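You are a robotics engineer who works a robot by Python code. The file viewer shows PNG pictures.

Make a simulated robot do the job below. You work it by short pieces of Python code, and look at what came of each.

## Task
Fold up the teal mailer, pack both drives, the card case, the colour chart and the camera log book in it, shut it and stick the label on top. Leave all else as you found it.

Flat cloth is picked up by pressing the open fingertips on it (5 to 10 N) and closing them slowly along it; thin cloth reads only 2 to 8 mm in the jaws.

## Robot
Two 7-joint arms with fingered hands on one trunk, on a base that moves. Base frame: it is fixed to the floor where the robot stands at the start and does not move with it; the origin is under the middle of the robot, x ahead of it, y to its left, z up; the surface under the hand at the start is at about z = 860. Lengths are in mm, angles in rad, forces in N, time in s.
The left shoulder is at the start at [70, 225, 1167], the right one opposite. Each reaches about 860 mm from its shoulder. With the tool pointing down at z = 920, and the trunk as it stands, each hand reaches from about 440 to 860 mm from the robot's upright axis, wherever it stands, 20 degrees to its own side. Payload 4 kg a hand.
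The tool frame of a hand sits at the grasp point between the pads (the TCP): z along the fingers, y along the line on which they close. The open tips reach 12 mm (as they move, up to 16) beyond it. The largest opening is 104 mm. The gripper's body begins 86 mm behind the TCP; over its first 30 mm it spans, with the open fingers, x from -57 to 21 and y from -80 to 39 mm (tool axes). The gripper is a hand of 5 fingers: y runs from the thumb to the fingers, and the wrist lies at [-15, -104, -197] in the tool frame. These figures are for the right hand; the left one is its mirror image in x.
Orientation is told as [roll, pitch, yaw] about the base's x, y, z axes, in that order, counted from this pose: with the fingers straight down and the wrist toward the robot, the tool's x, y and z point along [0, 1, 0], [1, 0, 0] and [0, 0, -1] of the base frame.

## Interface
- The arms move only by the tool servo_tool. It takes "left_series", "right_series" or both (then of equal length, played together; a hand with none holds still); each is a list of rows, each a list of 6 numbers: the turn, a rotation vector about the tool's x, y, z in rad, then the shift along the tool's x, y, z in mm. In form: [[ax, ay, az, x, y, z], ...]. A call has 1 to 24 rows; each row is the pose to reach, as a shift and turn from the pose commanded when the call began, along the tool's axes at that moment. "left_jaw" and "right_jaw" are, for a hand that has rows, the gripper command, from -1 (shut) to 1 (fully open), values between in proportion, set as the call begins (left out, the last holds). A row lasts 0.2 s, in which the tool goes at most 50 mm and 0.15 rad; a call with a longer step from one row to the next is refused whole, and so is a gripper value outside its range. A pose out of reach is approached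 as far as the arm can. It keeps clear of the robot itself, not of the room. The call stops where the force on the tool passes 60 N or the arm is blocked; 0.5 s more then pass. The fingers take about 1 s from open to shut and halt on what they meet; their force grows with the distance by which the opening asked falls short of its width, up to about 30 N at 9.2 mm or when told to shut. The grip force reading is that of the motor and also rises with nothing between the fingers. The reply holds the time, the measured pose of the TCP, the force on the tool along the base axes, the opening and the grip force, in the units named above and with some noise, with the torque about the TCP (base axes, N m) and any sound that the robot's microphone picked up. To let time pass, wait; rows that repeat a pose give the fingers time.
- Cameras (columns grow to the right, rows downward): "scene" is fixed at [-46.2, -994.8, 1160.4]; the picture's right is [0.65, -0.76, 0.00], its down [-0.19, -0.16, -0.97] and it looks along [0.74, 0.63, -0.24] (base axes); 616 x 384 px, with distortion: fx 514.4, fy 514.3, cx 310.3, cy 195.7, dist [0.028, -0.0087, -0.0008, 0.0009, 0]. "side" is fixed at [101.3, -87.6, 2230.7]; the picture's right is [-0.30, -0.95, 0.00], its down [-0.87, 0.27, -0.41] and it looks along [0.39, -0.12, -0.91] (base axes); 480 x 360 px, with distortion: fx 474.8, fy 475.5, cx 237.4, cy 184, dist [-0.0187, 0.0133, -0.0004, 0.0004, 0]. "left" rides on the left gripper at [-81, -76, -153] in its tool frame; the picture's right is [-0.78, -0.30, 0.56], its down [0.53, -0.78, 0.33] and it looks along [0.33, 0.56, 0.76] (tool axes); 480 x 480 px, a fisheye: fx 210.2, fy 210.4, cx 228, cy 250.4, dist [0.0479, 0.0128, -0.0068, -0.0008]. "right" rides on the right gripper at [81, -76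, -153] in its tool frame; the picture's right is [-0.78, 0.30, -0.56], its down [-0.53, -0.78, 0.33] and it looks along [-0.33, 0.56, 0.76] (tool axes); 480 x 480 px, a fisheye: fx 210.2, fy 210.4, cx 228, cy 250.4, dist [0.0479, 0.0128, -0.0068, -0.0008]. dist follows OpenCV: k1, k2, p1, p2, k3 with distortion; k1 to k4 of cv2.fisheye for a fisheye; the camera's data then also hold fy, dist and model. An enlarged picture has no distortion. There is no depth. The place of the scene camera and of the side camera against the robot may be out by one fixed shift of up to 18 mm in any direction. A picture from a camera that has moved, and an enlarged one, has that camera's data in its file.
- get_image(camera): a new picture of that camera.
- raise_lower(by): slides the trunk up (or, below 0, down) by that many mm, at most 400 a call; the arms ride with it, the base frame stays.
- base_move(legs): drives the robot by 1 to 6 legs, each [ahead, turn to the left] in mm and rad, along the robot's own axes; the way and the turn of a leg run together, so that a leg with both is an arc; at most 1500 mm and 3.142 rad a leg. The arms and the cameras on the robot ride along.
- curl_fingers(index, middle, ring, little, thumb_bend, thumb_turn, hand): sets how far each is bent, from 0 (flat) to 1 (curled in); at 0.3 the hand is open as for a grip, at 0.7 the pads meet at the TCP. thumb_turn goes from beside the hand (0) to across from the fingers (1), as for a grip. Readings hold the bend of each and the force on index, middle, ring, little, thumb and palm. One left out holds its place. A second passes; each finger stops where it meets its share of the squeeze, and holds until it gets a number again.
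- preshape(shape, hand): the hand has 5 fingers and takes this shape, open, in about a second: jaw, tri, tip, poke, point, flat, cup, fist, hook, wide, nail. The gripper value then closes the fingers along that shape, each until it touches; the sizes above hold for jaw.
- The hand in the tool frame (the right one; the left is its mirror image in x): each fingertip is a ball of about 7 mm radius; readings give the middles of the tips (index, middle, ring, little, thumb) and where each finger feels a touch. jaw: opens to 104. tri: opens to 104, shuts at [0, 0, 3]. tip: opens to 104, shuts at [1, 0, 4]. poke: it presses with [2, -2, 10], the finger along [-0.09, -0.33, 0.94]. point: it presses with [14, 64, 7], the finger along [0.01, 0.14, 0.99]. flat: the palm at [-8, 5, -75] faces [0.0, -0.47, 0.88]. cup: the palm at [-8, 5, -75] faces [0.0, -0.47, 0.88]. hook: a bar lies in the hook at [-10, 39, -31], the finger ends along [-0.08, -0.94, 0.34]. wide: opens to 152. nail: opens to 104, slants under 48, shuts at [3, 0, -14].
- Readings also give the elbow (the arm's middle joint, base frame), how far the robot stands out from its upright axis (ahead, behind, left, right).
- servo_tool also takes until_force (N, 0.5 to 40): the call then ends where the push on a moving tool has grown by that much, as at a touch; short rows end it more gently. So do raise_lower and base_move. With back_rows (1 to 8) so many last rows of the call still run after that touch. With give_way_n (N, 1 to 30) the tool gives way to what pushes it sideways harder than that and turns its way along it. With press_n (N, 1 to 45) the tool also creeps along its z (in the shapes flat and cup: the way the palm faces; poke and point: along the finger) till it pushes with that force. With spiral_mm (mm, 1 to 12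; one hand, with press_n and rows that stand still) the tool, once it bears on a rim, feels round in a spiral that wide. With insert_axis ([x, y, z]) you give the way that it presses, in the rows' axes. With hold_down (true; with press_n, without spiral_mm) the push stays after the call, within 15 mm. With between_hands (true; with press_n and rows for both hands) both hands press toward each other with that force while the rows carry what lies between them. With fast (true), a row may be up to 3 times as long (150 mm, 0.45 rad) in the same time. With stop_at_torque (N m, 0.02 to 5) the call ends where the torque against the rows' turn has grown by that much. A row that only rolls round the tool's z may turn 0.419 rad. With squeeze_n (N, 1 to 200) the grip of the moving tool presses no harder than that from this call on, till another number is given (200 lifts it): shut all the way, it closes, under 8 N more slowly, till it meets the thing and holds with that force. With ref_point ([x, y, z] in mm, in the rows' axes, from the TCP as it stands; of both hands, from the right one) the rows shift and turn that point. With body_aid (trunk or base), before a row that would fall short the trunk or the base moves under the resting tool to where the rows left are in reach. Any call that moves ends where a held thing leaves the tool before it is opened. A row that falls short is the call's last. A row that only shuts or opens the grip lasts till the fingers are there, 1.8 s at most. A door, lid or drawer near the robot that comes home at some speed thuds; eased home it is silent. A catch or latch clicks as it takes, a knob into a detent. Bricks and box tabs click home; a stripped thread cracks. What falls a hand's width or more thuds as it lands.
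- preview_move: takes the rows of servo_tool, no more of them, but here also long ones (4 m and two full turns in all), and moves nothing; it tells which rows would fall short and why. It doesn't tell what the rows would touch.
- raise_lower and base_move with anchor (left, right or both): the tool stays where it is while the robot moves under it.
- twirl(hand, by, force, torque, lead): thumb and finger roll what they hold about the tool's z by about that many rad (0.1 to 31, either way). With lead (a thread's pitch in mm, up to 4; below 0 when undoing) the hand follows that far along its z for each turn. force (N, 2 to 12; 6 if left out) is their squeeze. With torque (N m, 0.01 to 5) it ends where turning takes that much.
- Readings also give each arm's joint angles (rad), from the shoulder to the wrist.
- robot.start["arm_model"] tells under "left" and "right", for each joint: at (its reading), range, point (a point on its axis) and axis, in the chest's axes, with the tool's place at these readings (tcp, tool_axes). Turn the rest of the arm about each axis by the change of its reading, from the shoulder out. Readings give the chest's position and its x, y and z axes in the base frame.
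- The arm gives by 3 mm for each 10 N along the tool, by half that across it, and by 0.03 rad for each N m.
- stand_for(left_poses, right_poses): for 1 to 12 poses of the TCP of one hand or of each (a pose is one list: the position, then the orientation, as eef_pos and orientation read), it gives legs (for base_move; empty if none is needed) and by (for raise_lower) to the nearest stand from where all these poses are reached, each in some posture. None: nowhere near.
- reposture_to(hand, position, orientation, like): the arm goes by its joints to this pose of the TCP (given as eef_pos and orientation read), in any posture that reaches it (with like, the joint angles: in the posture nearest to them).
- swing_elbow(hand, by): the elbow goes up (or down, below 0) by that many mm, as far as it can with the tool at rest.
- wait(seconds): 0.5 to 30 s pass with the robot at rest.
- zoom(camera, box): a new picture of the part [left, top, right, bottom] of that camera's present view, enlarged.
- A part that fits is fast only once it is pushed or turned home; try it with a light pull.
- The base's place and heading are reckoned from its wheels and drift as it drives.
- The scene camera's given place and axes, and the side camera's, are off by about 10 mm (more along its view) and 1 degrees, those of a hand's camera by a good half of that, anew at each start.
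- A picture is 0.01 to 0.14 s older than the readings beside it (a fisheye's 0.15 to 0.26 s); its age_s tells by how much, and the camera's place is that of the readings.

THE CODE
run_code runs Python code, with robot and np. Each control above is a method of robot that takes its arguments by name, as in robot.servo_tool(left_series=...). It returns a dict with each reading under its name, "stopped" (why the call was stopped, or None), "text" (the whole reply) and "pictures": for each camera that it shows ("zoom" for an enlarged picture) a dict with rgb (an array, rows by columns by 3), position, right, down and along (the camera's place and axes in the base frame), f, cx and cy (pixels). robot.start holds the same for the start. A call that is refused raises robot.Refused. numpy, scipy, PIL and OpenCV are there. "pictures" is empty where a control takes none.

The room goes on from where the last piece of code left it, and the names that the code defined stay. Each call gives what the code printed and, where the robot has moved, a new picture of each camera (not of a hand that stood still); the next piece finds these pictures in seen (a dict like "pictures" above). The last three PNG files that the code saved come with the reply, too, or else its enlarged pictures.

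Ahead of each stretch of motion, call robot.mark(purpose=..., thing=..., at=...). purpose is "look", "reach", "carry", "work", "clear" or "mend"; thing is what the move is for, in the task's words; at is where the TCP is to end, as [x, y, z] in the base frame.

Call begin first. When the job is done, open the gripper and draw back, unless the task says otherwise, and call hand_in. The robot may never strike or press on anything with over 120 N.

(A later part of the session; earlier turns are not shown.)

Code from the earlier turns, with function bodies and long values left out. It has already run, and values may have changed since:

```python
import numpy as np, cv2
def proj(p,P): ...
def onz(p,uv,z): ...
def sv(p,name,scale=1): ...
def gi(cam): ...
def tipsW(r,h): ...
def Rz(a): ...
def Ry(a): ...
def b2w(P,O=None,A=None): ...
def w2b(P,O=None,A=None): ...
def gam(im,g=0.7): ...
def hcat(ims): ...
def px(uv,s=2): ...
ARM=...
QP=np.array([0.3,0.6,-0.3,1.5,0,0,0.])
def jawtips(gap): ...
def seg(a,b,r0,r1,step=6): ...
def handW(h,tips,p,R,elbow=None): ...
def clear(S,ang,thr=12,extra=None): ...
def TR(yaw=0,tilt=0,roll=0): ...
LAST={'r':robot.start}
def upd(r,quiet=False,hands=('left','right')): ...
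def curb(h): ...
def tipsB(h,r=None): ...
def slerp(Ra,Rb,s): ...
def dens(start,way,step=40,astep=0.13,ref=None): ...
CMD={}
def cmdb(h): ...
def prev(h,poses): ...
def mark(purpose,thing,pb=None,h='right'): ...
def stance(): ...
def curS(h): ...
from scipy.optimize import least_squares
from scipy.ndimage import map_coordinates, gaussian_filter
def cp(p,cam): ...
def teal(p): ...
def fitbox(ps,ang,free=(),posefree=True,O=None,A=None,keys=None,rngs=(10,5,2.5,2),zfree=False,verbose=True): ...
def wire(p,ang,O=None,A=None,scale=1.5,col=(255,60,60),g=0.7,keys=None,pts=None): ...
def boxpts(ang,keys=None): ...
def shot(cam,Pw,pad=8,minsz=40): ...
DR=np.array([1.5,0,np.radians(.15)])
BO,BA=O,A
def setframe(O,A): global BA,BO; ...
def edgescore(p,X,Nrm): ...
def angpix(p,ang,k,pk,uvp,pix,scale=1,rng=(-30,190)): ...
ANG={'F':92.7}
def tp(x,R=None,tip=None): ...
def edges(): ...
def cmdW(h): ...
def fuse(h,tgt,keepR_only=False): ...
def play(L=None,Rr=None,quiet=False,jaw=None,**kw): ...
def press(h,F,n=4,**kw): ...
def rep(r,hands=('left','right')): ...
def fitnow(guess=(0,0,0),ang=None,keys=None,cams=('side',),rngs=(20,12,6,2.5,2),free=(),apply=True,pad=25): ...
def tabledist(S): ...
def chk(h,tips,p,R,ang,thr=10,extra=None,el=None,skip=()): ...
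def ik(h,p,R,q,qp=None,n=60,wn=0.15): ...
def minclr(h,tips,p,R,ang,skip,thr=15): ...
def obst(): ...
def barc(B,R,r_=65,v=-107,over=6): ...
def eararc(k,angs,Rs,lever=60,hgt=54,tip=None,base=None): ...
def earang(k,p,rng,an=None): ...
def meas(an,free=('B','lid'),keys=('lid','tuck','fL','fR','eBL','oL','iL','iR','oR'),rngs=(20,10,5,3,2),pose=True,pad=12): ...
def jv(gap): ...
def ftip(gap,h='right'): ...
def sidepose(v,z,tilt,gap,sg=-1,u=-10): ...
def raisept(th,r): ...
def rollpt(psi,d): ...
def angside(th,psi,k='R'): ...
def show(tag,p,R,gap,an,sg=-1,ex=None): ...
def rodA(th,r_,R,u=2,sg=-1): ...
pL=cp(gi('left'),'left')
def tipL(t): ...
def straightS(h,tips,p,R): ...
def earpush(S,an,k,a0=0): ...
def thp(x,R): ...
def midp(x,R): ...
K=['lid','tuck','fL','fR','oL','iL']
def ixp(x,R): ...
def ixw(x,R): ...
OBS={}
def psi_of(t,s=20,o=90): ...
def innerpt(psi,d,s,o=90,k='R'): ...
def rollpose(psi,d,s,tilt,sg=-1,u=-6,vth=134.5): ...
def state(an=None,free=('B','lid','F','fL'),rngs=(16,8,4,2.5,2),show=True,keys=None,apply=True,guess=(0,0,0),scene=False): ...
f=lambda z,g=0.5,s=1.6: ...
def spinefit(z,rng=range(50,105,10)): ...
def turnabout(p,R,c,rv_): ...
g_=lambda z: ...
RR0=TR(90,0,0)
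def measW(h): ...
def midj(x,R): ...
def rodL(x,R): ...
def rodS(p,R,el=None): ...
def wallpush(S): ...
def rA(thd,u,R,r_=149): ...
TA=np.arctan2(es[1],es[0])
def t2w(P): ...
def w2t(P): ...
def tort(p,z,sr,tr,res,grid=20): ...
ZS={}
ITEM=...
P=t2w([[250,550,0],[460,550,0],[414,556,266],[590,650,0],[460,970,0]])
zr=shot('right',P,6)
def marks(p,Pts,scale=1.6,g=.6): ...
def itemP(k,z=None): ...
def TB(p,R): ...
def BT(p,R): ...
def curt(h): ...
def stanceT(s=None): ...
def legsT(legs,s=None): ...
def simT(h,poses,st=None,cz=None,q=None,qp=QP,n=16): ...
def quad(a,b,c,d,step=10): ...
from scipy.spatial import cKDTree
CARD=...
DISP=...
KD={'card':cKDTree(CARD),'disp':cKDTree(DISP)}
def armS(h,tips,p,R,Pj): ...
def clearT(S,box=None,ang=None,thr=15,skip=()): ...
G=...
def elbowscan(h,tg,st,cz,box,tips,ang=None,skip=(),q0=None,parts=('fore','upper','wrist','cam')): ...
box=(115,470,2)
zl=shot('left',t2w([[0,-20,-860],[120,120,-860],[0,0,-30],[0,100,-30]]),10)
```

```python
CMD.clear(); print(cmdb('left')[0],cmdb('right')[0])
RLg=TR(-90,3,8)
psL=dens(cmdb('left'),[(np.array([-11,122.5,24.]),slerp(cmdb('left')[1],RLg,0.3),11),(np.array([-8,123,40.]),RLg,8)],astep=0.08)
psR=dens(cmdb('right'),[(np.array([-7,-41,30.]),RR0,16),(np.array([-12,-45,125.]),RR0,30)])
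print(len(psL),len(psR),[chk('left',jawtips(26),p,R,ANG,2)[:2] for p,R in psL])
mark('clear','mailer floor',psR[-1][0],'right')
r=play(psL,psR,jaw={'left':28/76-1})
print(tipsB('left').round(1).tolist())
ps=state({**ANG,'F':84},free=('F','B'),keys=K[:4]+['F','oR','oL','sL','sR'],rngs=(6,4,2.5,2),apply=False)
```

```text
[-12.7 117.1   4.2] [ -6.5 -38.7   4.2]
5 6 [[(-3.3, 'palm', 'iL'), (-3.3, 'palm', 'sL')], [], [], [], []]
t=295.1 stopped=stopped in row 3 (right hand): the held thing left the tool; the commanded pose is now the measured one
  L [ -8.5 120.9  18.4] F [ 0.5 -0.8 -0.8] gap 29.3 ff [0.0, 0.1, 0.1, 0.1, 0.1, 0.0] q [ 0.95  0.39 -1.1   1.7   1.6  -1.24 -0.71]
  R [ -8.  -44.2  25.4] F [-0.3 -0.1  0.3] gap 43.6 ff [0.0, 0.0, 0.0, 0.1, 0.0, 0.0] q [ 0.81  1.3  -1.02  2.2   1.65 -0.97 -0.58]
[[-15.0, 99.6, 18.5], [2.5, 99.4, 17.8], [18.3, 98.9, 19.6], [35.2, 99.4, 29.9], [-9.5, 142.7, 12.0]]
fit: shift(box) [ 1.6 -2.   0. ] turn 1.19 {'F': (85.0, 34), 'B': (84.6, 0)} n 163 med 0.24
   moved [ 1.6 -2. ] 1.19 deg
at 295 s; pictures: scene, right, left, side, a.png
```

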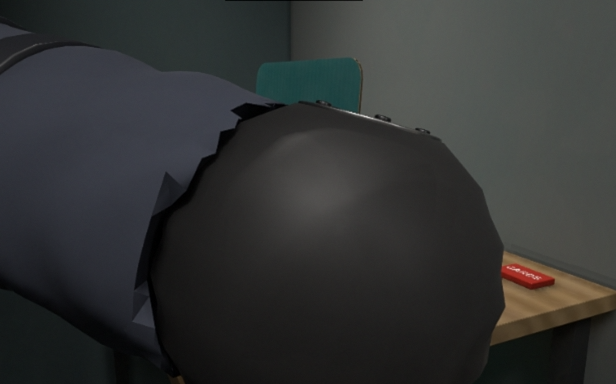

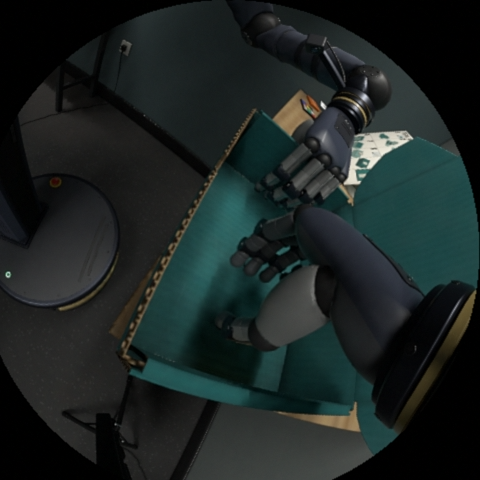

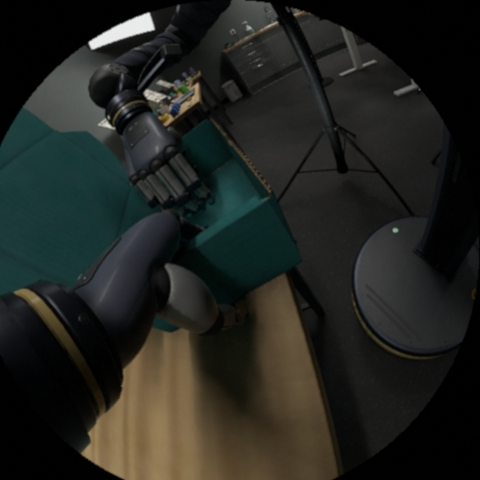

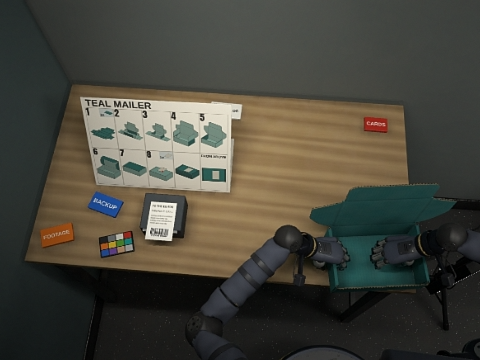

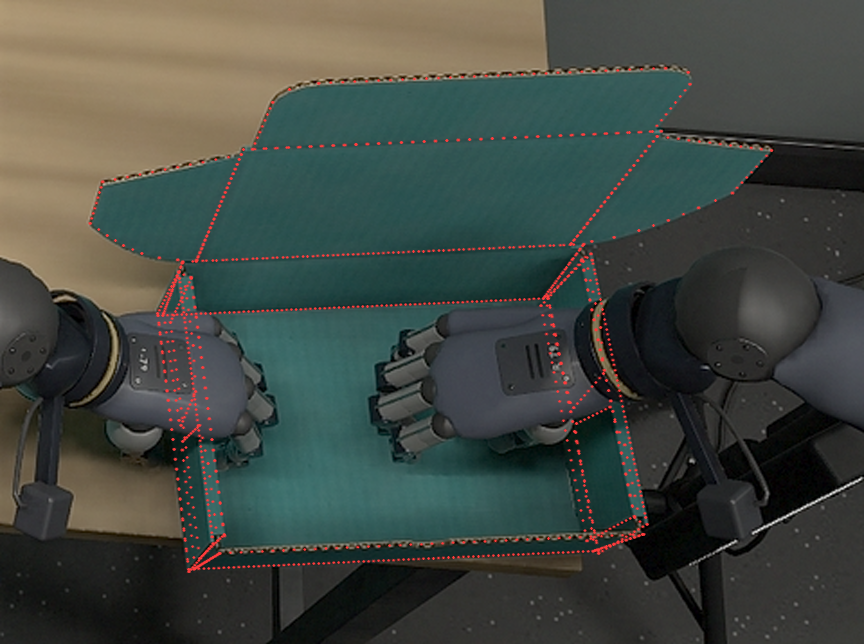

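```python
ps=state({**ANG,'F':85},free=('F',),keys=K[:4]+['F','oR','oL','sL','sR'],rngs=(6,4,2.5,2),show=False)
CMD.clear()
psL=dens(cmdb('left'),[(np.array([-8,123,40.]),RLg,6)],astep=0.08)
psR=dens(cmdb('right'),[(np.array([-12,-45,125.]),RR0,28)])
r=play(psL,psR)
print(tipsB('left').round(1).tolist())
# drag plan
BOXT=np.array([115,485,0.]); BY=2.0
pL_,RL_=curb('left'); gp=np.array([pL_[0],123,pL_[2]-2])
def boxpose(c,yaw): return TB(np.array(c)+Rz(np.radians(yaw))@gp,Rz(np.radians(yaw))@RLg)
c0=w2t(BO)*[1,1,0]; y0=np.degrees(BA-TA); print(c0,y0)
way=[boxpose(c0+[5,14,0],y0)+(8,),boxpose([105,250,0],3)+(30,),boxpose(BOXT-[0,20,0],BY)+(36,),boxpose(BOXT,BY)+(12,)]
psL=[(gp,RLg)]*3+dens((gp,RLg),way)
stA=legsT([(220,30)]); st0=stanceT()
def rel(p,R,sa,sb):
    "pose that rides with the robot from stance sa to stance sb"
    Q=Rz(np.radians(sb[2]-sa[2])); return Q@(p-[sa[0],sa[1],0])+[sb[0],sb[1],0],Q@R
preA=(np.array([400,270,170.]),TR(20,0,0)); pk=rel(preA[0]-[0,0,115],preA[1],stA,st0); print(stA,pk[0])
pk=(pk[0]+[0,0,60],pk[1])
psR=[cmdb('right')]*3+dens(cmdb('right'),[TB(np.array([60,20,135.]),TR(70,0,0))+(25,),TB(*pk)],30,0.13)
print(len(psL),len(psR))
smR=simT('right',[BT(*x) for x in psR]); smL=simT('left',[BT(*x) for x in psL])
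for i in range(2,max(len(psL),len(psR))):
    iL,iR=min(i,len(psL)-1),min(i,len(psR)-1); pl2,Rl2=BT(*psL[iL]); Q=Rl2@RLg.T; c=pl2-Q@gp; bx=(c[0],c[1],np.degrees(np.arctan2(Q[1,0],Q[0,0])))
    print(i,np.round(bx),'L',round(smL[iL][1]),clearT(armS('left',jawtips(10),pl2,Rl2,smL[iL][2]),bx,skip=('iL','oL','sL','eFL','eBL'),thr=18)[:2],'R',BT(*psR[iR])[0].round(),round(smR[iR][1]),smR[iR][0].round(1),clearT(armS('right',jawtips(42),*BT(*psR[iR]),smR[iR][2]),bx,thr=20)[:2])
```

```text
fit: shift(box) [ 1.8 -2.   0. ] turn 1.20 {'F': (84.9, 34)} n 165 med 0.25
   moved [ 1.8 -2. ] 1.20 deg
t=297.1 stopped=None
  L [-11.4 125.4  39.6] F [-0.1 -0.2 -0.5] gap 29.4 ff [0.0, 0.0, 0.0, 0.0, 0.1, 0.0] q [ 0.99  0.44 -1.14  1.92  1.35 -1.2  -0.56]
  R [-11.7 -44.3 123.9] F [ 0.7  0.1 -0.5] gap 43.6 ff [0.1, 0.0, 0.0, 0.1, 0.1, 0.1] q [ 0.98  1.32 -0.86  2.24  1.84 -1.19 -0.5 ]
[[-17.2, 104.2, 36.1], [0.0, 104.0, 39.5], [15.0, 103.4, 44.8], [29.1, 102.8, 58.7], [-11.4, 147.6, 35.3]]
[ 78.3 125.9  -0. ] 7.41296481906028
(np.float64(-178.55858300959773), np.float64(278.2693378282474), np.float64(50.09707116078532)) [ 140.4 -143.2   55. ]
17 18
2 [ 78. 126.   7.] L 0 [] R [ 72.  80. 124.] 0 [ 0.9  1.3 -0.8  2.2  1.8 -1.2 -0.5] []
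3 [ 81. 133.   7.] L 0 [] R [ 69.  65. 127.] 0 [ 0.9  1.4 -0.8  2.3  1.8 -1.1 -0.4] []
4 [ 83. 140.   7.] L 0 [] R [ 66.  50. 130.] 0 [ 0.9  1.5 -0.8  2.3  1.8 -1.  -0.3] []
5 [ 89. 167.   6.] L 0 [] R [ 63.  35. 132.] 0 [ 0.9  1.6 -0.8  2.4  1.8 -1.  -0.3] []
6 [ 94. 195.   5.] L 0 [] R [ 60.  20. 135.] 0 [ 0.9  1.7 -0.8  2.4  1.8 -0.9 -0.2] []
7 [100. 222.   4.] L 0 [] R [ 67.   5. 133.] 0 [ 0.9  1.8 -0.9  2.5  1.7 -0.8 -0.1] []
8 [105. 250.   3.] L 0 [] R [ 75. -10. 131.] 0 [ 0.9  1.9 -0.9  2.5  1.7 -0.8  0.1] []
9 [107. 286.   3.] L 0 [] R [ 82. -25. 130.] 0 [ 0.9  1.9 -0.9  2.5  1.6 -0.8  0.2] []
10 [108. 322.   3.] L 0 [] R [ 89. -39. 128.] 0 [ 0.9  1.9 -1.   2.5  1.5 -0.8  0.3] []
11 [110. 357.   2.] L 0 [] R [ 97. -54. 126.] 0 [ 0.9  2.  -1.   2.5  1.4 -0.8  0.5] []
12 [112. 393.   2.] L 0 [] R [104. -69. 124.] 0 [ 1.   2.  -1.   2.5  1.3 -0.8  0.6] []
13 [113. 429.   2.] L 0 [] R [111. -84. 122.] 0 [ 1.   2.  -1.   2.5  1.3 -0.8  0.8] []
14 [115. 465.   2.] L 0 [] R [118. -99. 120.] 0 [ 1.   2.  -1.   2.5  1.2 -0.9  0.9] []
15 [115. 475.   2.] L 0 [] R [ 126. -114.  119.] 0 [ 1.   2.  -1.1  2.4  1.1 -1.   1. ] []
16 [115. 485.   2.] L 0 [] R [ 133. -128.  117.] 0 [ 1.   2.  -1.1  2.4  1.1 -1.   1.1] []
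17 [115. 485.   2.] L 0 [] R [ 140. -143.  115.] 0 [ 0.9  1.9 -1.1  2.4  1.  -1.1  1.2] []
at 297 s; pictures: scene, right, left, side, 658_zoom.png
```

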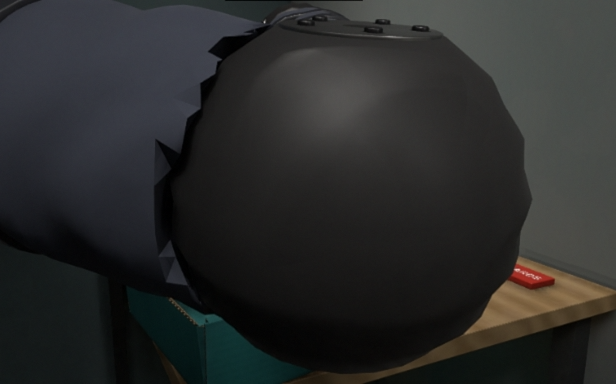

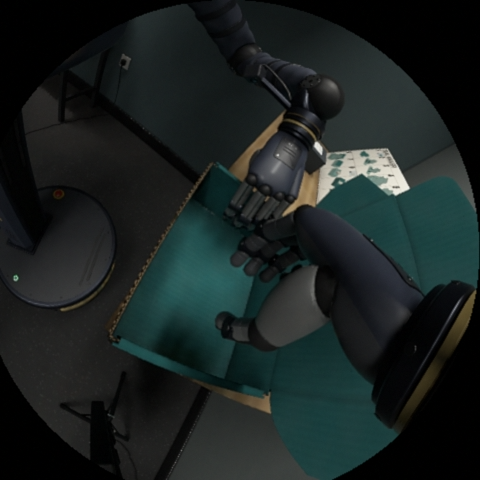

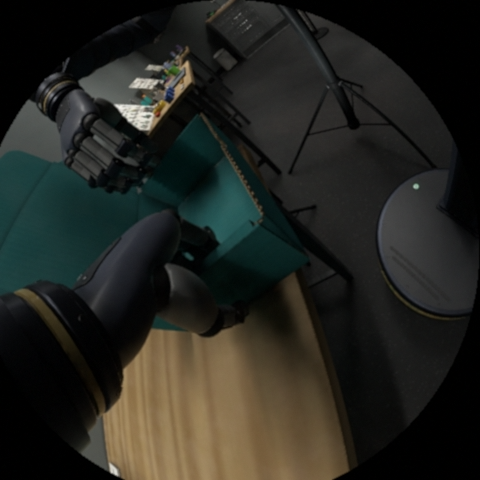

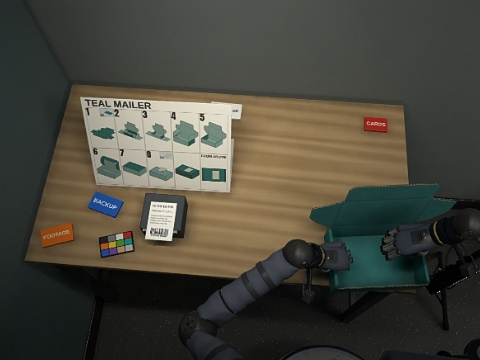

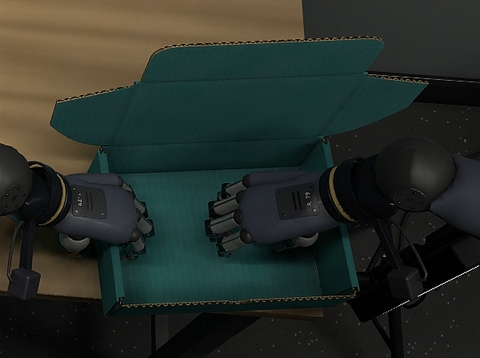

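```python
pk=(np.array([205,-90,125.]),TR(-8,0,0))
psR=[cmdb('right')]*3+dens(cmdb('right'),[TB(np.array([88,20,132.]),TR(68,0,0))+(14,),TB(*pk)],30,0.135)
smR=simT('right',[BT(*x) for x in psR]); print(len(psL),len(psR),max(x[1] for x in smR),max(x[0][3] for x in smR))
bad=[]
for i in range(2,len(psR)):
    iL=min(i,len(psL)-1); pl2,Rl2=BT(*psL[iL]); Q=Rl2@RLg.T; c=pl2-Q@gp; bx=(c[0],c[1],np.degrees(np.arctan2(Q[1,0],Q[0,0])))
    bad+=clearT(armS('right',jawtips(42),*BT(*psR[i]),smR[i][2]),bx,thr=15)
print(bad,[round(np.linalg.norm(x[2][3]-[-104,-435,300])) for x in smR])
t1=prev('left',psL); t2=prev('right',psR); print(t1[:60],t2[:60])
if not bad and t1.startswith('every') and t2.startswith('every'):
    mark('carry','mailer',psL[-1][0],'left')
    r=play(psL,psR,jaw={'left':-1},squeeze_n=12)
    g=w2b(t2w(BOXT)); ps=state(free=('F',),keys=K[:4]+['F','oR','oL','sL','sR'],rngs=(25,12,6,4,2.5,2),guess=(g[0],g[1],BY-y0))
    print(w2t(BO),np.degrees(BA-TA))
```

```text
17 18 0.0024553428049320686 2.3596857898080774
[] [162, 163, 164, 142, 123, 108, 98, 94, 94, 95, 95, 96, 95, 94, 93, 93, 94, 98]
every row is in reach
left fingertips at the last pose, as n every row is in reach
right fingertips at the last pose, as 
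t=301.6 stopped=None
  L [ 81.6 474.1  40.1] F [-2.   1.1  1.9] gap 4.8 ff [6.6, 2.7, 0.9, 0.3, 11.2, 0.1] q [ 1.11  0.73 -0.91  1.11  1.82 -1.62 -1.64]
  R [  96.4 -231.8  124.2] F [-0.5  1.1  0.6] gap 43.6 ff [0.1, 0.0, 0.1, 0.0, 0.1, 0.0] q [ 0.86  1.59 -0.8   2.23  1.02 -1.34  1.19]
fit: shift(box) [9.2 0.  0. ] turn 3.89 {'F': (82.8, 35)} n 150 med 0.30
   moved [ 90.9 350.8] -1.53 deg
[124.2 485.3  -0.3] 5.886310259092874
at 302 s; pictures: scene, right, left, side, a.png
```

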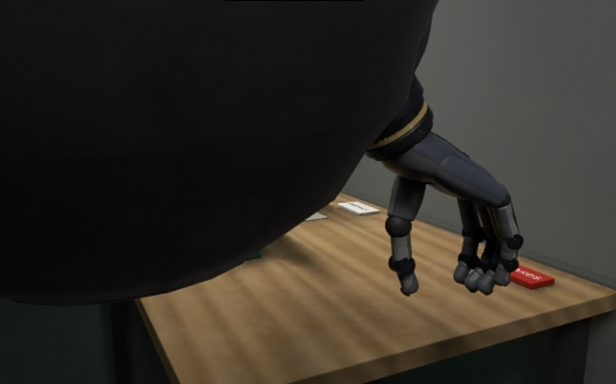

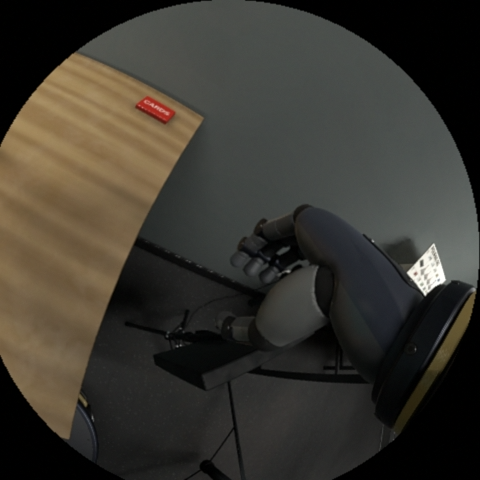

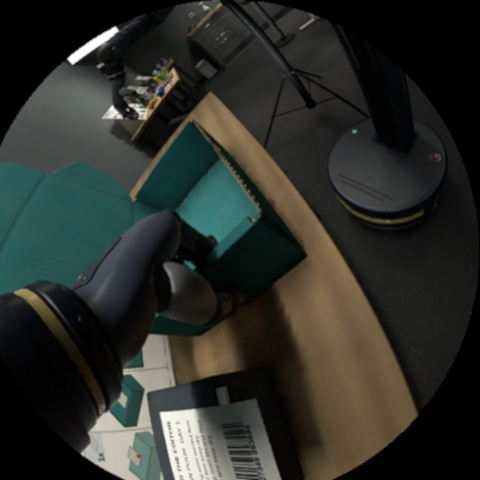

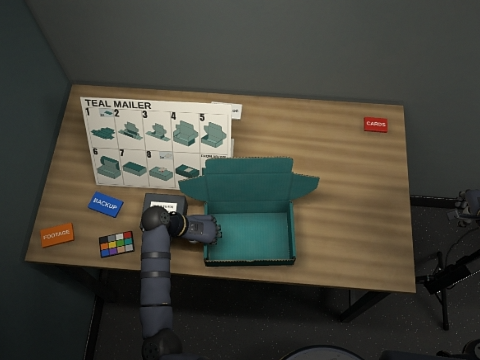

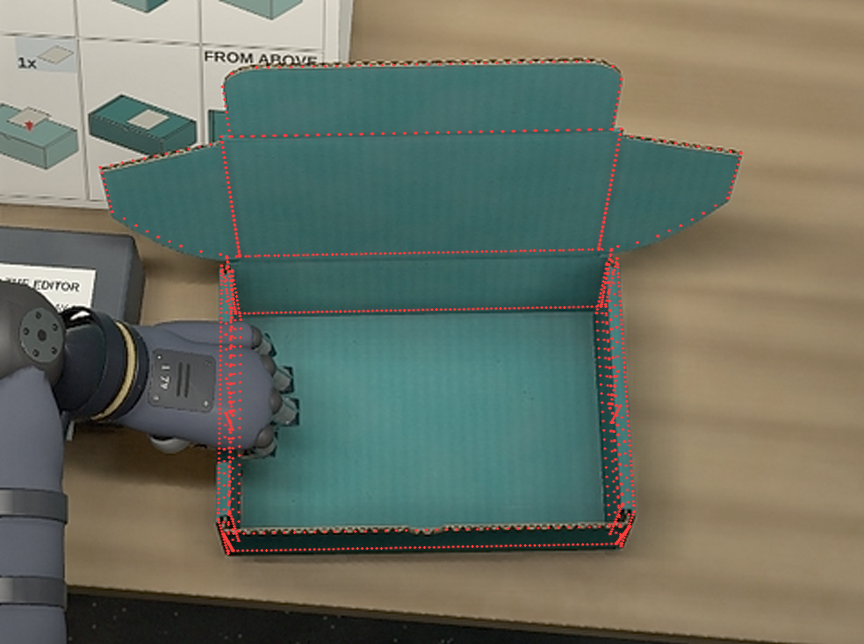

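```python
def darkscore(p,X,N,w=3.0):
    im=p['rgb'].astype(np.float32); tl=teal(p)
    def at(Y): u=proj(p,Y); return map_coordinates(tl,[u[:,1],u[:,0]],order=1,mode='nearest')
    return at(X-N*w)-at(X+N*w)
def fitbody(p,O=None,A=None,verbose=True,rng=10):
    "pose of the erected box from its outer silhouette: front bottom edge and the outer top edges of the sides"
    O=(BO if O is None else O).copy(); A=BA if A is None else A; cam=w2b(p['position'],O,A)
    L=[(np.array([[-82.9,v,0.8] for v in np.arange(-115,116,6.)]),np.array([-1,0,0.]))]
    for sg in(1,-1):
        z=85.0 if sg*cam[1]<128+30 else 0.8
        L.append((np.array([[u,sg*127.9,z] for u in np.arange(-70,71,6.)]),np.array([0,sg,0.])))
    tl=teal(p)
    for it,rg in enumerate((rng,4,2.5)):
        rows=[];rhs=[]
        for X,n in L:
            for x in X:
                s=np.arange(-rg-2,rg+2,0.2); q=proj(p,b2w(x+s[:,None]*n,O,A))
                if q.min()<1 or q[:,0].max()>tl.shape[1]-2 or q[:,1].max()>tl.shape[0]-2: continue
                v=map_coordinates(tl,[q[:,1],q[:,0]],order=1); k=7; d=v[:-2*k]-v[2*k:]; j=d.argmax()
                if d[j]<0.1 or v[j]<0.1 or v[j+2*k]>0.03: continue
                mid=(v[j]+v[j+2*k])/2; w=v[j:j+2*k+1]; c=np.nonzero((w[:-1]>=mid)&(w[1:]<mid))[0]
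                if not len(c): continue
                c=c[0]; rows.append([n[0],n[1],x[0]*n[1]-x[1]*n[0]]); rhs.append(s[j+c]+0.2*(w[c]-mid)/(w[c]-w[c+1]))
        M=np.array(rows); y=np.array(rhs)
        sol=least_squares(lambda x:np.r_[M@(x*[1,1,.01])-y,x*0.01],np.zeros(3),loss='cauchy',f_scale=0.7).x*[1,1,.01]
        O=b2w([sol[0],sol[1],0],O,A); A+=sol[2]
    if verbose: print('body: moved',w2b(O)[:2].round(1),'%.2f deg'%np.degrees(A-BA),'n',[(np.abs(M[:,0])>0).sum(),(M[:,1]>0).sum(),(M[:,1]<0).sum()],'med %.2f'%np.median(np.abs(M@sol-y)))
    return O,A
def boxnow(free=('B','lid','F'),an=None,rng=10,apply=True,show=True,keys=('lid','tuck','fL','fR','F')):
    an=ANG if an is None else an
    sd=shot('side',boxpts(an),14); O,A=fitbody(sd,rng=rng)
    a1=an
    if free: a1,_,_=fitbox([sd],an,O=O,A=A,posefree=False,free=free,keys=list(keys),rngs=(12,6,3,2))
    if show: sv(wire(sd,a1,O,A,1.8),'a.png')
    if apply: setframe(O,A); ANG.update({k:float(v) for k,v in a1.items()})
    return sd
sd=boxnow(); print(w2t(BO),np.degrees(BA-TA))
def robpose(ahead,left,z,yaw=0,tilt=0,roll=0,st=None):
    st=st or stanceT(); return Rz(np.radians(st[2]))@[ahead,left,z]+[st[0],st[1],0],TR(yaw+st[2],tilt,roll)
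CMD.clear(); pT,RT=BT(*cmdb('left')); parkL=robpose(440,340,115,-10,12)
wayL=[(pT+[0,0,8],RT,4),(pT+[-4,2,74],RT,34),(np.array([50,612,135.]),TR(-62,5,5)),parkL]
psT=dens((pT,RT),wayL,35,0.14); sm=simT('left',psT); print(len(psT),parkL[0])
for (p,R),(q,e,Pj) in zip(psT,sm): print(p.round(),round(e),q.round(1),clearT(armS('left',jawtips(50),p,R,Pj),thr=12)[:2])
```

```text
body: moved [-1.3  0.7] -0.17 deg n [np.int64(39), np.int64(10), np.int64(24)] med 0.11
fit: shift(box) [0. 0. 0.] turn 0.00 {'B': (85.4, 0), 'lid': (0.3, 1), 'F': (83.7, 35)} n 136 med 0.37
[122.8 485.8  -0.3] 5.717905470140244
18 [-60.1 623.7 115. ]
[100. 606.  43.] 0 [ 1.1  0.7 -0.9  1.1  1.8 -1.6 -1.6] []
[100. 606.  47.] 0 [ 1.1  0.7 -0.9  1.1  1.8 -1.6 -1.6] []
[ 98. 607.  80.] 0 [ 1.2  0.8 -0.9  1.1  1.9 -1.7 -1.6] []
[ 96. 608. 113.] 0 [ 1.2  0.8 -0.9  1.2  1.9 -1.7 -1.5] []
[ 84. 609. 118.] 0 [ 1.2  0.8 -0.9  1.3  1.9 -1.6 -1.4] []
[ 73. 610. 124.] 0 [ 1.2  0.9 -0.9  1.4  1.9 -1.6 -1.3] []
[ 61. 611. 129.] 0 [ 1.1  1.  -0.8  1.4  1.9 -1.5 -1.2] []
[ 50. 612. 135.] 0 [ 1.1  1.  -0.8  1.5  1.9 -1.4 -1. ] []
[ 39. 613. 133.] 0 [ 1.   1.1 -0.8  1.6  1.9 -1.3 -0.9] []
[ 28. 614. 131.] 0 [ 1.   1.2 -0.7  1.7  1.9 -1.2 -0.8] []
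[ 17. 616. 129.] 0 [ 0.9  1.3 -0.7  1.8  1.8 -1.1 -0.7] []
[  6. 617. 127.] 0 [ 0.8  1.4 -0.7  1.9  1.8 -1.  -0.5] []
[ -5. 618. 125.] 0 [ 0.8  1.4 -0.7  2.   1.7 -0.9 -0.4] []
[-16. 619. 123.] 0 [ 0.8  1.5 -0.8  2.1  1.6 -0.8 -0.2] []
[-27. 620. 121.] 0 [ 0.8  1.6 -0.8  2.2  1.5 -0.7  0. ] []
[-38. 621. 119.] 0 [ 0.8  1.7 -0.9  2.2  1.3 -0.7  0.3] []
[-49. 623. 117.] 0 [ 0.8  1.7 -0.9  2.3  1.1 -0.7  0.6] []
[-60. 624. 115.] 0 [ 0.8  1.7 -0.9  2.4  1.  -0.7  0.8] []
at 302 s; pictures: a.png
```

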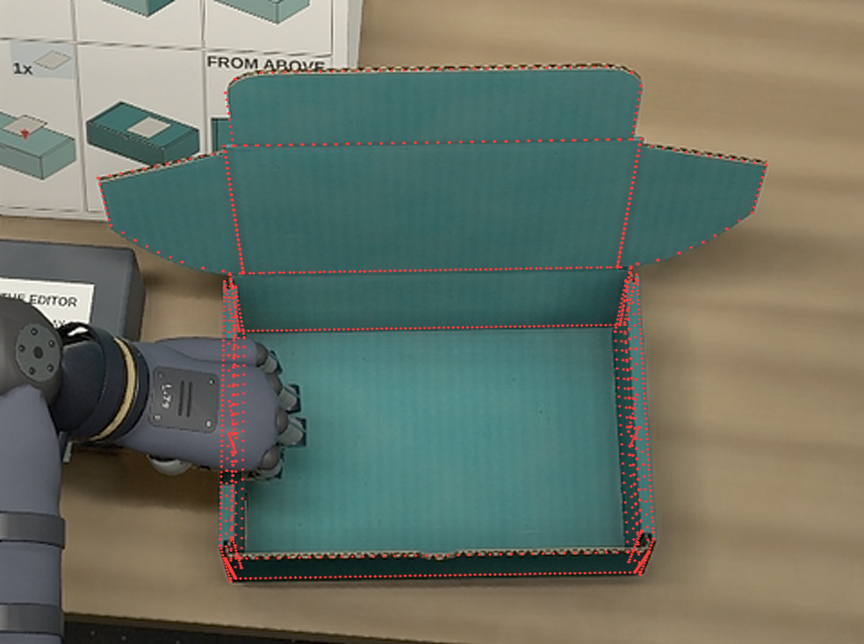

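```python
OBS['lab1']=shot('left',t2w([[70,690,76],[190,690,76],[70,790,76],[190,790,76],[100,680,0]]),8)
ps=[TB(*x) for x in psT]
mark('clear','mailer',ps[-1][0],'left')
r=play(ps,None,jaw={'left':50/76-1},squeeze_n=200)
if not r['stopped']:
    print(prev('right',[cmdb('right')])[:30])
    robot.mark(purpose='reach',thing='camera log book',at=t2w([558,570,14]).round().tolist())
    r=robot.raise_lower(by=115); upd(r); CMD.clear()
    st0=stanceT(); stA=legsT([(220,30)])
    # sweep check with the arms riding along
    SS={h:{k:np.c_[w2t(b2w(v[:,:3])),v[:,3]] for k,v in curS(h).items()} for h in('left','right')}
    for h in SS:
        sh=np.array([st0[0],st0[1],r['chest position'][2]-860])+Rz(np.radians(st0[2]))@[70,225 if h=='left' else -225,0]
        SS[h]['upper']=seg(sh,w2t(r[h+'_elbow']),55,50,30)
    for fr in (0.25,0.5,0.75,1):
        s=legsT([(220*fr,30*fr)]); Q=Rz(np.radians(s[2]-st0[2]))
        print(np.round(s),[clearT({k:np.c_[(v[:,:3]-[st0[0],st0[1],0])@Q.T+[s[0],s[1],0],v[:,3]] for k,v in SS[h].items()},thr=70)[:2] for h in SS])
    print(w2t(r['right_elbow']),w2t(r['left_elbow']))
```

```text
t=305.6 stopped=None
  L [-168.4  153.1  115.1] F [0.2 0.2 1. ] gap 47.8 ff [0.1, 0.0, 0.0, 0.0, 0.0, 0.0] q [ 0.76  1.74 -0.91  2.37  0.96 -0.69  0.84]
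  R [  24.1 -582.8  124.1] F [-0.   0.7  0.8] gap 43.6 ff [0.0, 0.0, 0.0, 0.0, 0.0, 0.0] q [ 0.85  1.59 -0.81  2.23  1.02 -1.33  1.19]
every row is in reach
right fi
t=307.6 stopped=None
  L [-166.9  154.3  229.1] F [ 0.9  0.2 -0.1] gap 47.8 ff [0.1, 0.0, 0.0, 0.0, 0.0, 0.0] q [ 0.8   1.74 -0.93  2.37  0.97 -0.7   0.83]
  R [  24.1 -581.3  240.2] F [-0.   0.7  0.1] gap 43.6 ff [0.1, 0.0, 0.1, 0.0, 0.1, 0.0] q [ 0.85  1.59 -0.79  2.23  1.02 -1.34  1.19]
[-306.  175.   28.] [[], []]
[-259.  204.   35.] [[], []]
[-216.  239.   43.] [[], []]
[-179.  278.   50.] [[], []]
[ -86.7 -340.9  426.3] [-498.   687.4  452.7]
at 308 s; pictures: scene, right, left, side, 668_zoom.png
```

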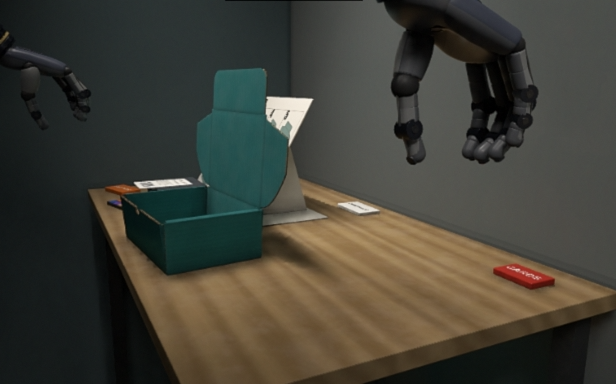

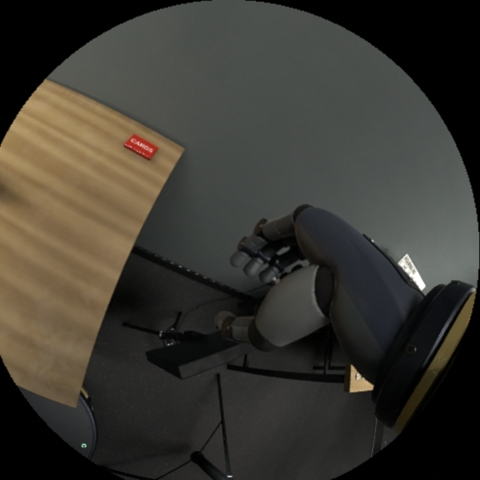

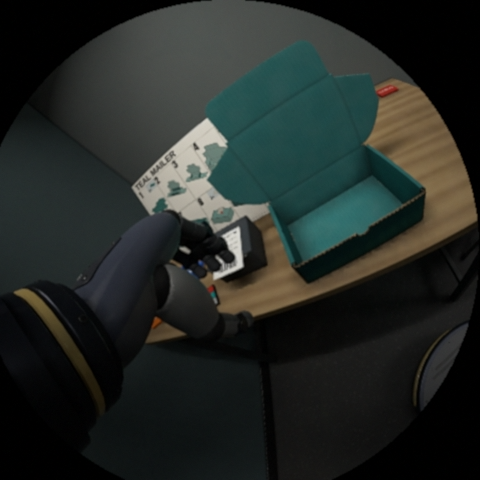

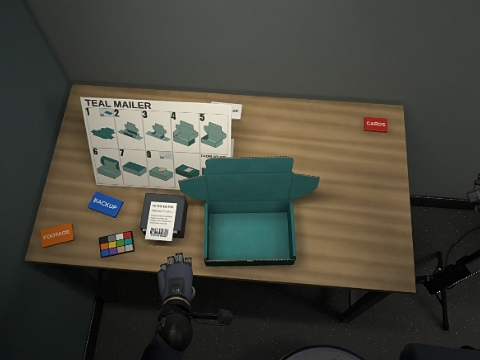

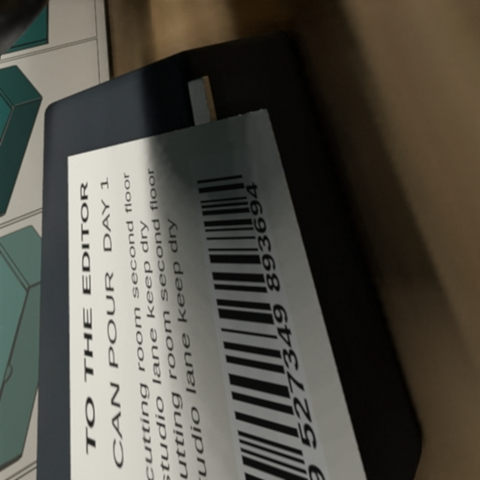

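```python
OBS['scene_stand']=shot('scene',t2w([[260,550,0],[460,550,0],[414,556,266],[590,650,0],[590,540,0]]),6)
OBS['scene_log']=shot('scene',t2w(np.vstack([itemP('log'),itemP('log',0)])),4,30)
OBS['scene_case']=shot('scene',t2w(np.vstack([itemP('case'),itemP('case',0)])),4,30)
OBS['scene_box']=shot('scene',boxpts(ANG),6)
OBS['right_case0']=shot('right',t2w(np.vstack([itemP('case'),itemP('case',0)])),10,30)
OBS['left_box0']=cp(gi('left'),'left')
sv(hcat([marks(OBS['scene_stand'],t2w([[262,553,3],[455,557,3],[414,556,266]]),1.4),marks(OBS['scene_log'],t2w(np.vstack([itemP('log'),itemP('log',0)])),1.4)]),'a.png')
sv(hcat([marks(OBS['scene_case'],t2w(np.vstack([itemP('case'),itemP('case',0)])),1.4),marks(OBS['right_case0'],t2w(np.vstack([itemP('case'),itemP('case',0)])),1.2)]),'b.png')
r=robot.base_move(legs=[[220,float(np.radians(30))]]); upd(r); CMD.clear()
print(stanceT(),curt('right')[0],w2t(r['right_elbow']))
```

```text
t=310.1 stopped=None
  L [-234.3  373.4  230.6] F [-0.2 -0.8 -0.2] gap 47.8 ff [0.0, 0.1, 0.1, 0.1, 0.1, 0.1] q [ 0.8   1.74 -0.93  2.37  0.97 -0.7   0.82]
  R [ 295.8 -172.9  240.1] F [-0.2  0.5  0.2] gap 43.6 ff [0.1, 0.0, 0.0, 0.0, 0.0, 0.0] q [ 0.85  1.59 -0.79  2.23  1.02 -1.33  1.19]
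(np.float64(-177.34071308565927), np.float64(272.8935845318313), np.float64(49.20332715343114)) [434.  342.5 239.8] [299.7 -15.9 424.5]
at 310 s; pictures: scene, right, left, side, a.png, b.png
```

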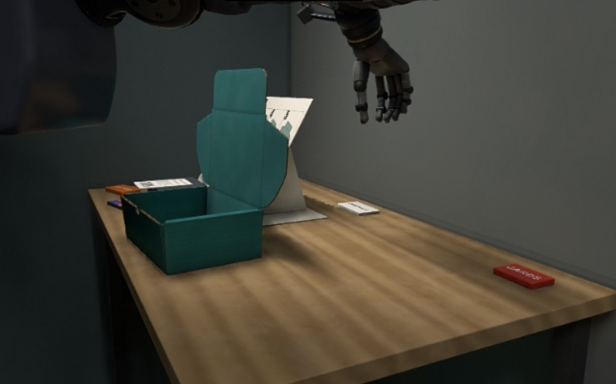

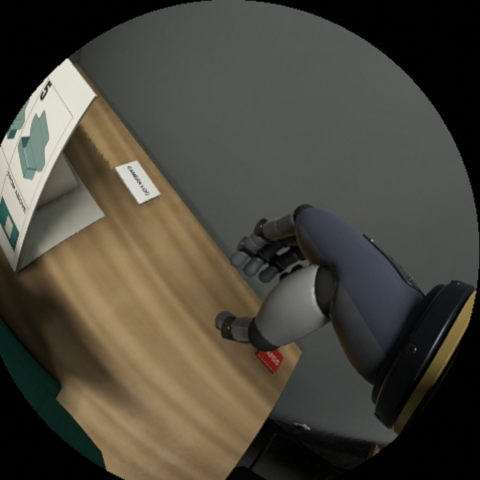

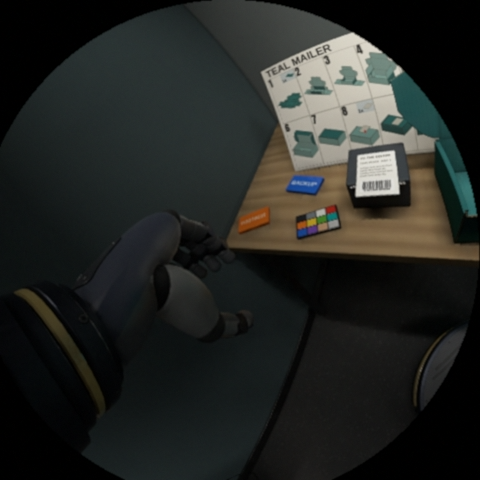

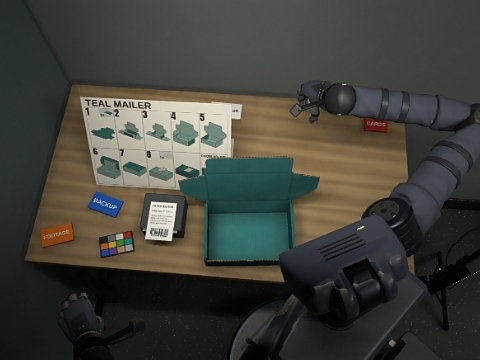

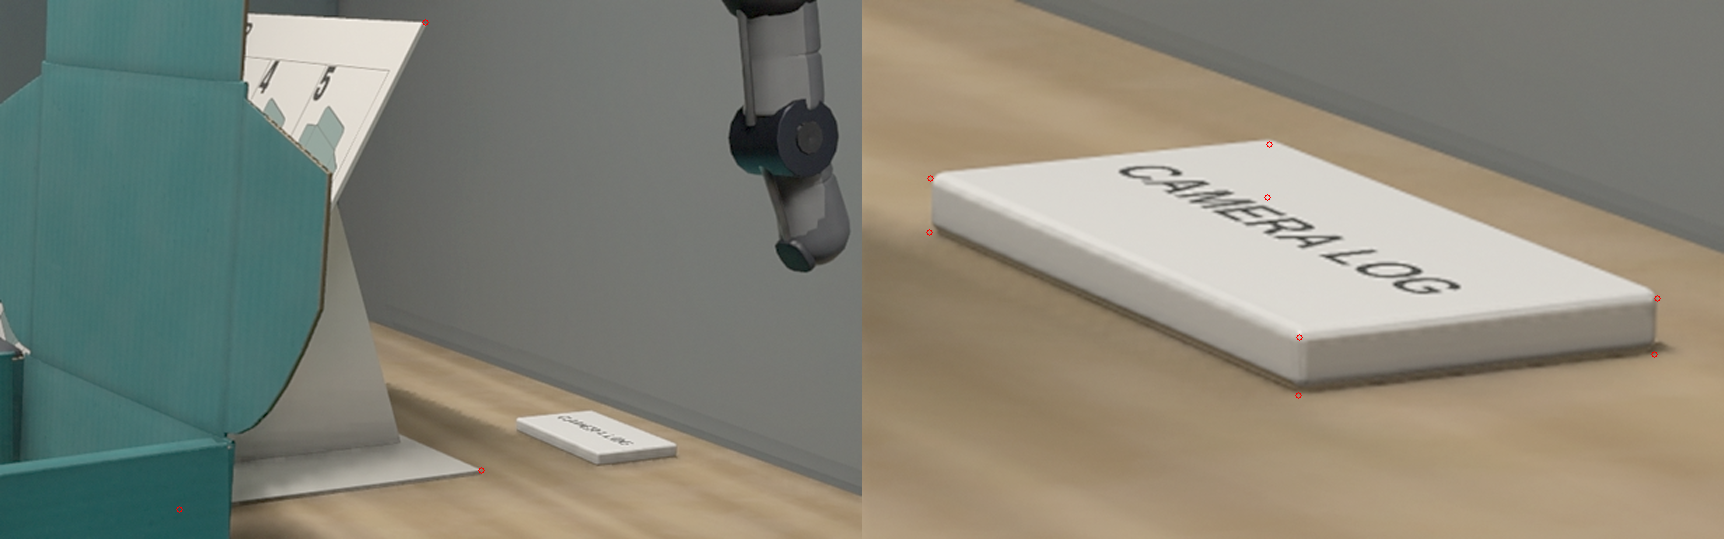

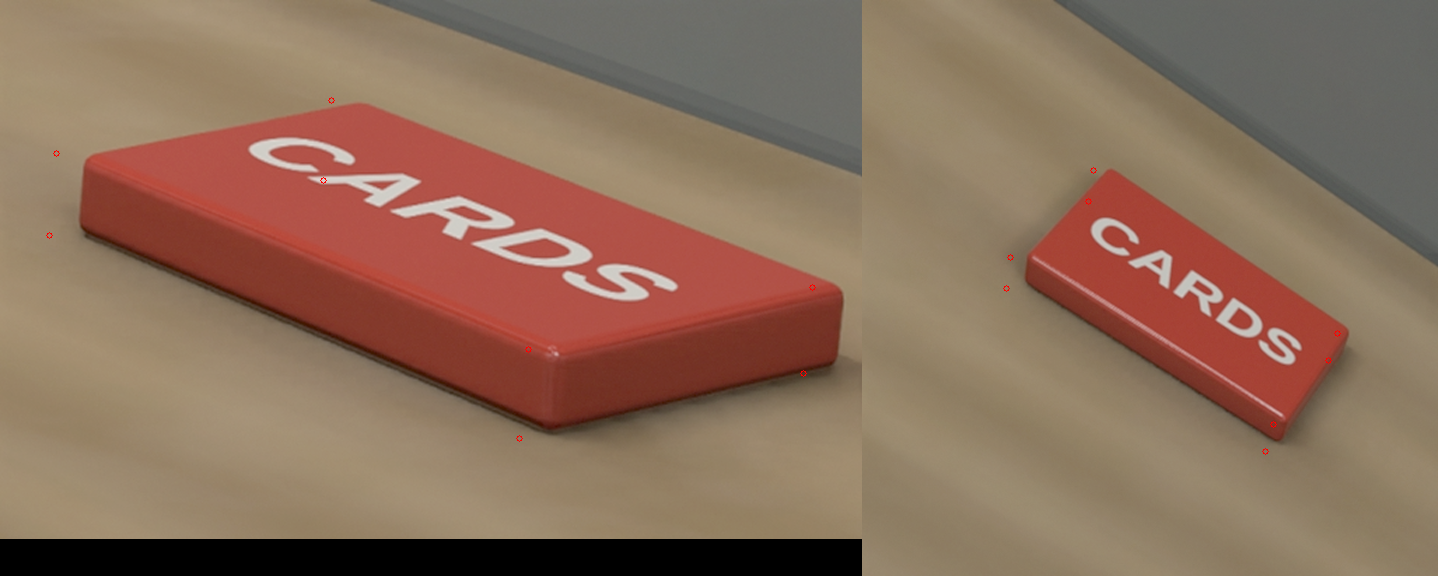

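```python
ITEM['log']['H']=7.6; ITEM['case'].update(H=10,c=(541.5,96))
def iscore(p,k):
    im=cv2.GaussianBlur(p['rgb'].astype(np.float32),(0,0),0.8); S=im.sum(-1)+12; r_,g_,b_=[im[...,i]/S for i in range(3)]
    if k in('log','label'): return (b_-r_)*5
    if k=='back': return (b_-r_)*2
    if k=='case': return (r_-g_)*3
    if k=='foot': return (r_-b_)*3
    if k=='chart': return -np.log(S)*0.8
def itemcorners(k,x):
    d=ITEM[k]; z0=d.get('z',0); e=0.25
    return np.array([[x[0],x[1],0]])+np.array([[a*(d['W']/2-e),b*(d['L']/2-e),z] for z in(z0+d['H']-e,z0+e) for a,b in((1,1),(1,-1),(-1,-1),(-1,1))])@Rz(np.radians(x[2])).T
def locate(p,k,x0=None,rngs=(14,6,2.5),verbose=True,mask=None):
    x=np.array([*ITEM[k]['c'],ITEM[k]['psi']],float) if x0 is None else np.array(x0,float); sc=iscore(p,k); H,W=sc.shape; x00=x.copy()
    for rg in rngs:
        C=itemcorners(k,x); U=proj(p,t2w(C)); hull=cv2.convexHull(U.astype(np.float32),returnPoints=False)[:,0]; cen=U.mean(0)
        ppm=np.linalg.norm(proj(p,t2w(C.mean(0))+p['right'])-proj(p,t2w(C.mean(0)))); obs=[]
        for i,j in zip(hull,np.roll(hull,-1)):
            if np.linalg.norm(C[i]-C[j])<20: continue
            t=(U[j]-U[i])/np.linalg.norm(U[j]-U[i]); n=np.array([t[1],-t[0]]); n*=np.sign(n@(U[i]-cen))
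            for f_ in np.linspace(0.12,0.88,12):
                u=U[i]*(1-f_)+U[j]*f_; s=np.arange(-rg*ppm-4,rg*ppm+4,0.25); q=u+s[:,None]*n
                if q.min()<0 or q[:,0].max()>W-1 or q[:,1].max()>H-1: continue
                v=map_coordinates(sc,[q[:,1],q[:,0]],order=1); kk=10; d=v[:-2*kk]-v[2*kk:]
                if d.max()<0.18: continue
                cand=np.nonzero(d>max(0.18,0.55*d.max()))[0]; jj=cand[-1]; lo=max(0,jj-12); jj=lo+d[lo:jj+1].argmax()
                obs.append((i,j,f_,u+s[jj+kk]*n,n))
        def res(x):
            U=proj(p,t2w(itemcorners(k,x))); return np.r_[[((U[i]*(1-f_)+U[j]*f_-q)@n)/ppm for i,j,f_,q,n in obs],(x-x00)*0.01]
        sol=least_squares(res,x,loss='cauchy',f_scale=max(rg/5,0.4)); x=sol.x
    if verbose: print(k,p['cam'],x.round(1),'d',(x-[*ITEM[k]['c'],ITEM[k]['psi']]).round(1),'n',len(obs),'med %.2f'%np.median(np.abs(sol.fun[:-3])))
    return x
def look(cam,k,pad=14,x0=None):
    x=[*ITEM[k]['c'],ITEM[k]['psi']] if x0 is None else x0
    C=itemcorners(k,x); c=C.mean(0); p=shot(cam,t2w(c+(C-c)*[1.45,1.45,1]),3,30); return p
ims=[]; RES={}
for cam,k in (('right','log'),('left','foot'),('left','back'),('left','chart'),('side','foot'),('side','back'),('side','chart'),('scene','log'),('scene','case')):
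    p=look(cam,k); x=locate(p,k); RES[cam,k]=x; ims.append(marks(p,t2w(itemcorners(k,x)),0.8))
sv(hcat(ims[:4]),'a.png'); sv(hcat(ims[4:]),'b.png')
for nm,k in (('log1','log'),('case1','case'),('right_case0','case')): locate(OBS[nm],k)
locate(ZS['case'],'case')
print(w2t(onz(OBS['scene_stand'],px((400,442),1.4),863)))
```

```text
log right [568.8 589.3  -2.6] d [10.4 -5.6 -0.6] n 48 med 0.27
foot left [ 102.6 1053.1   19.1] d [19.4 -4.3  0. ] n 48 med 0.16
back left [210.5 926.7 -16.5] d [18.8 -5.  -0.5] n 48 med 0.17
chart left [ 87.7 871.7  16.2] d [16.5 -3.  -0.8] n 48 med 0.20
foot side [  83.3 1058.5   19.5] d [0.1 1.1 0.4] n 48 med 0.45
back side [192.6 931.9 -16. ] d [0.9 0.2 0. ] n 48 med 0.33
chart side [ 69.8 875.   17. ] d [-1.4  0.3  0. ] n 48 med 0.52
log scene [561.8 600.9  -1.2] d [3.4 6.  0.8] n 48 med 0.24
case scene [544.   98.6  -0.9] d [2.5 2.6 0.3] n 48 med 0.31
log left [558.7 587.2  -2.3] d [ 0.3 -7.7 -0.3] n 48 med 0.29
case left [543.3  95.2  -1.2] d [ 1.8 -0.8  0. ] n 48 med 0.20
case right [545.1  96.9  -1.2] d [ 3.6  0.9 -0. ] n 48 med 0.26
case side [542.1  97.1  -1.2] d [ 0.6  1.1 -0. ] n 48 med 0.28
[443.9 642.7   3. ]
at 310 s; pictures: a.png
```

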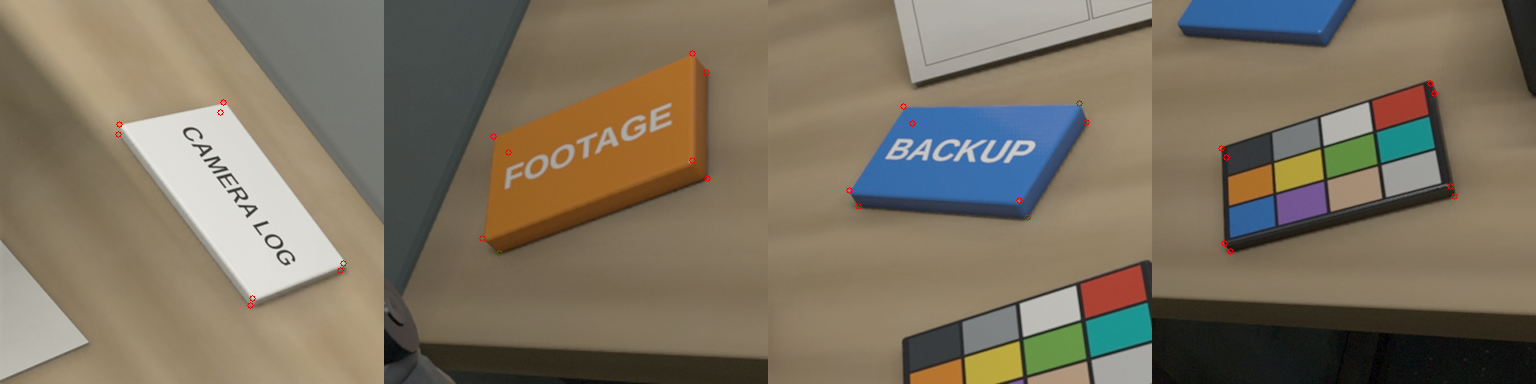

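```python
def circ(p,Pw,rad=7,scale=1.5,g=.55):
    im=cv2.resize(gam(p['rgb'],g),None,fx=scale,fy=scale,interpolation=cv2.INTER_CUBIC)
    for X in np.reshape(Pw,(-1,3)):
        q=(proj(p,X)+.5)*scale-.5; rr=np.linalg.norm(proj(p,X+p['right']*rad)-proj(p,X))*scale
        if q[0]>-100: cv2.circle(im,(int(q[0]),int(q[1])),int(rr),(255,255,0),1)
    return im
tR=tipsW(LAST['r'],'right'); tL=tipsW(LAST['r'],'left')
zc=shot('scene',tR,10,40); zs_=shot('side',tR,10,40); zs2=shot('side',tL,10,40)
sv(hcat([circ(zc,tR,scale=1.2),circ(zs_,tR,scale=1.2),circ(zs2,tL,scale=1.2)]),'a.png')
print([np.linalg.norm(proj(p,X[0]+p['right'])-proj(p,X[0]))*1.2 for p,X in((zc,tR),(zs_,tR),(zs2,tL))])
```

```text
[np.float64(6.298059689696233), np.float64(3.464730688993388), np.float64(4.006438086362614)]
at 310 s; pictures: a.png
```

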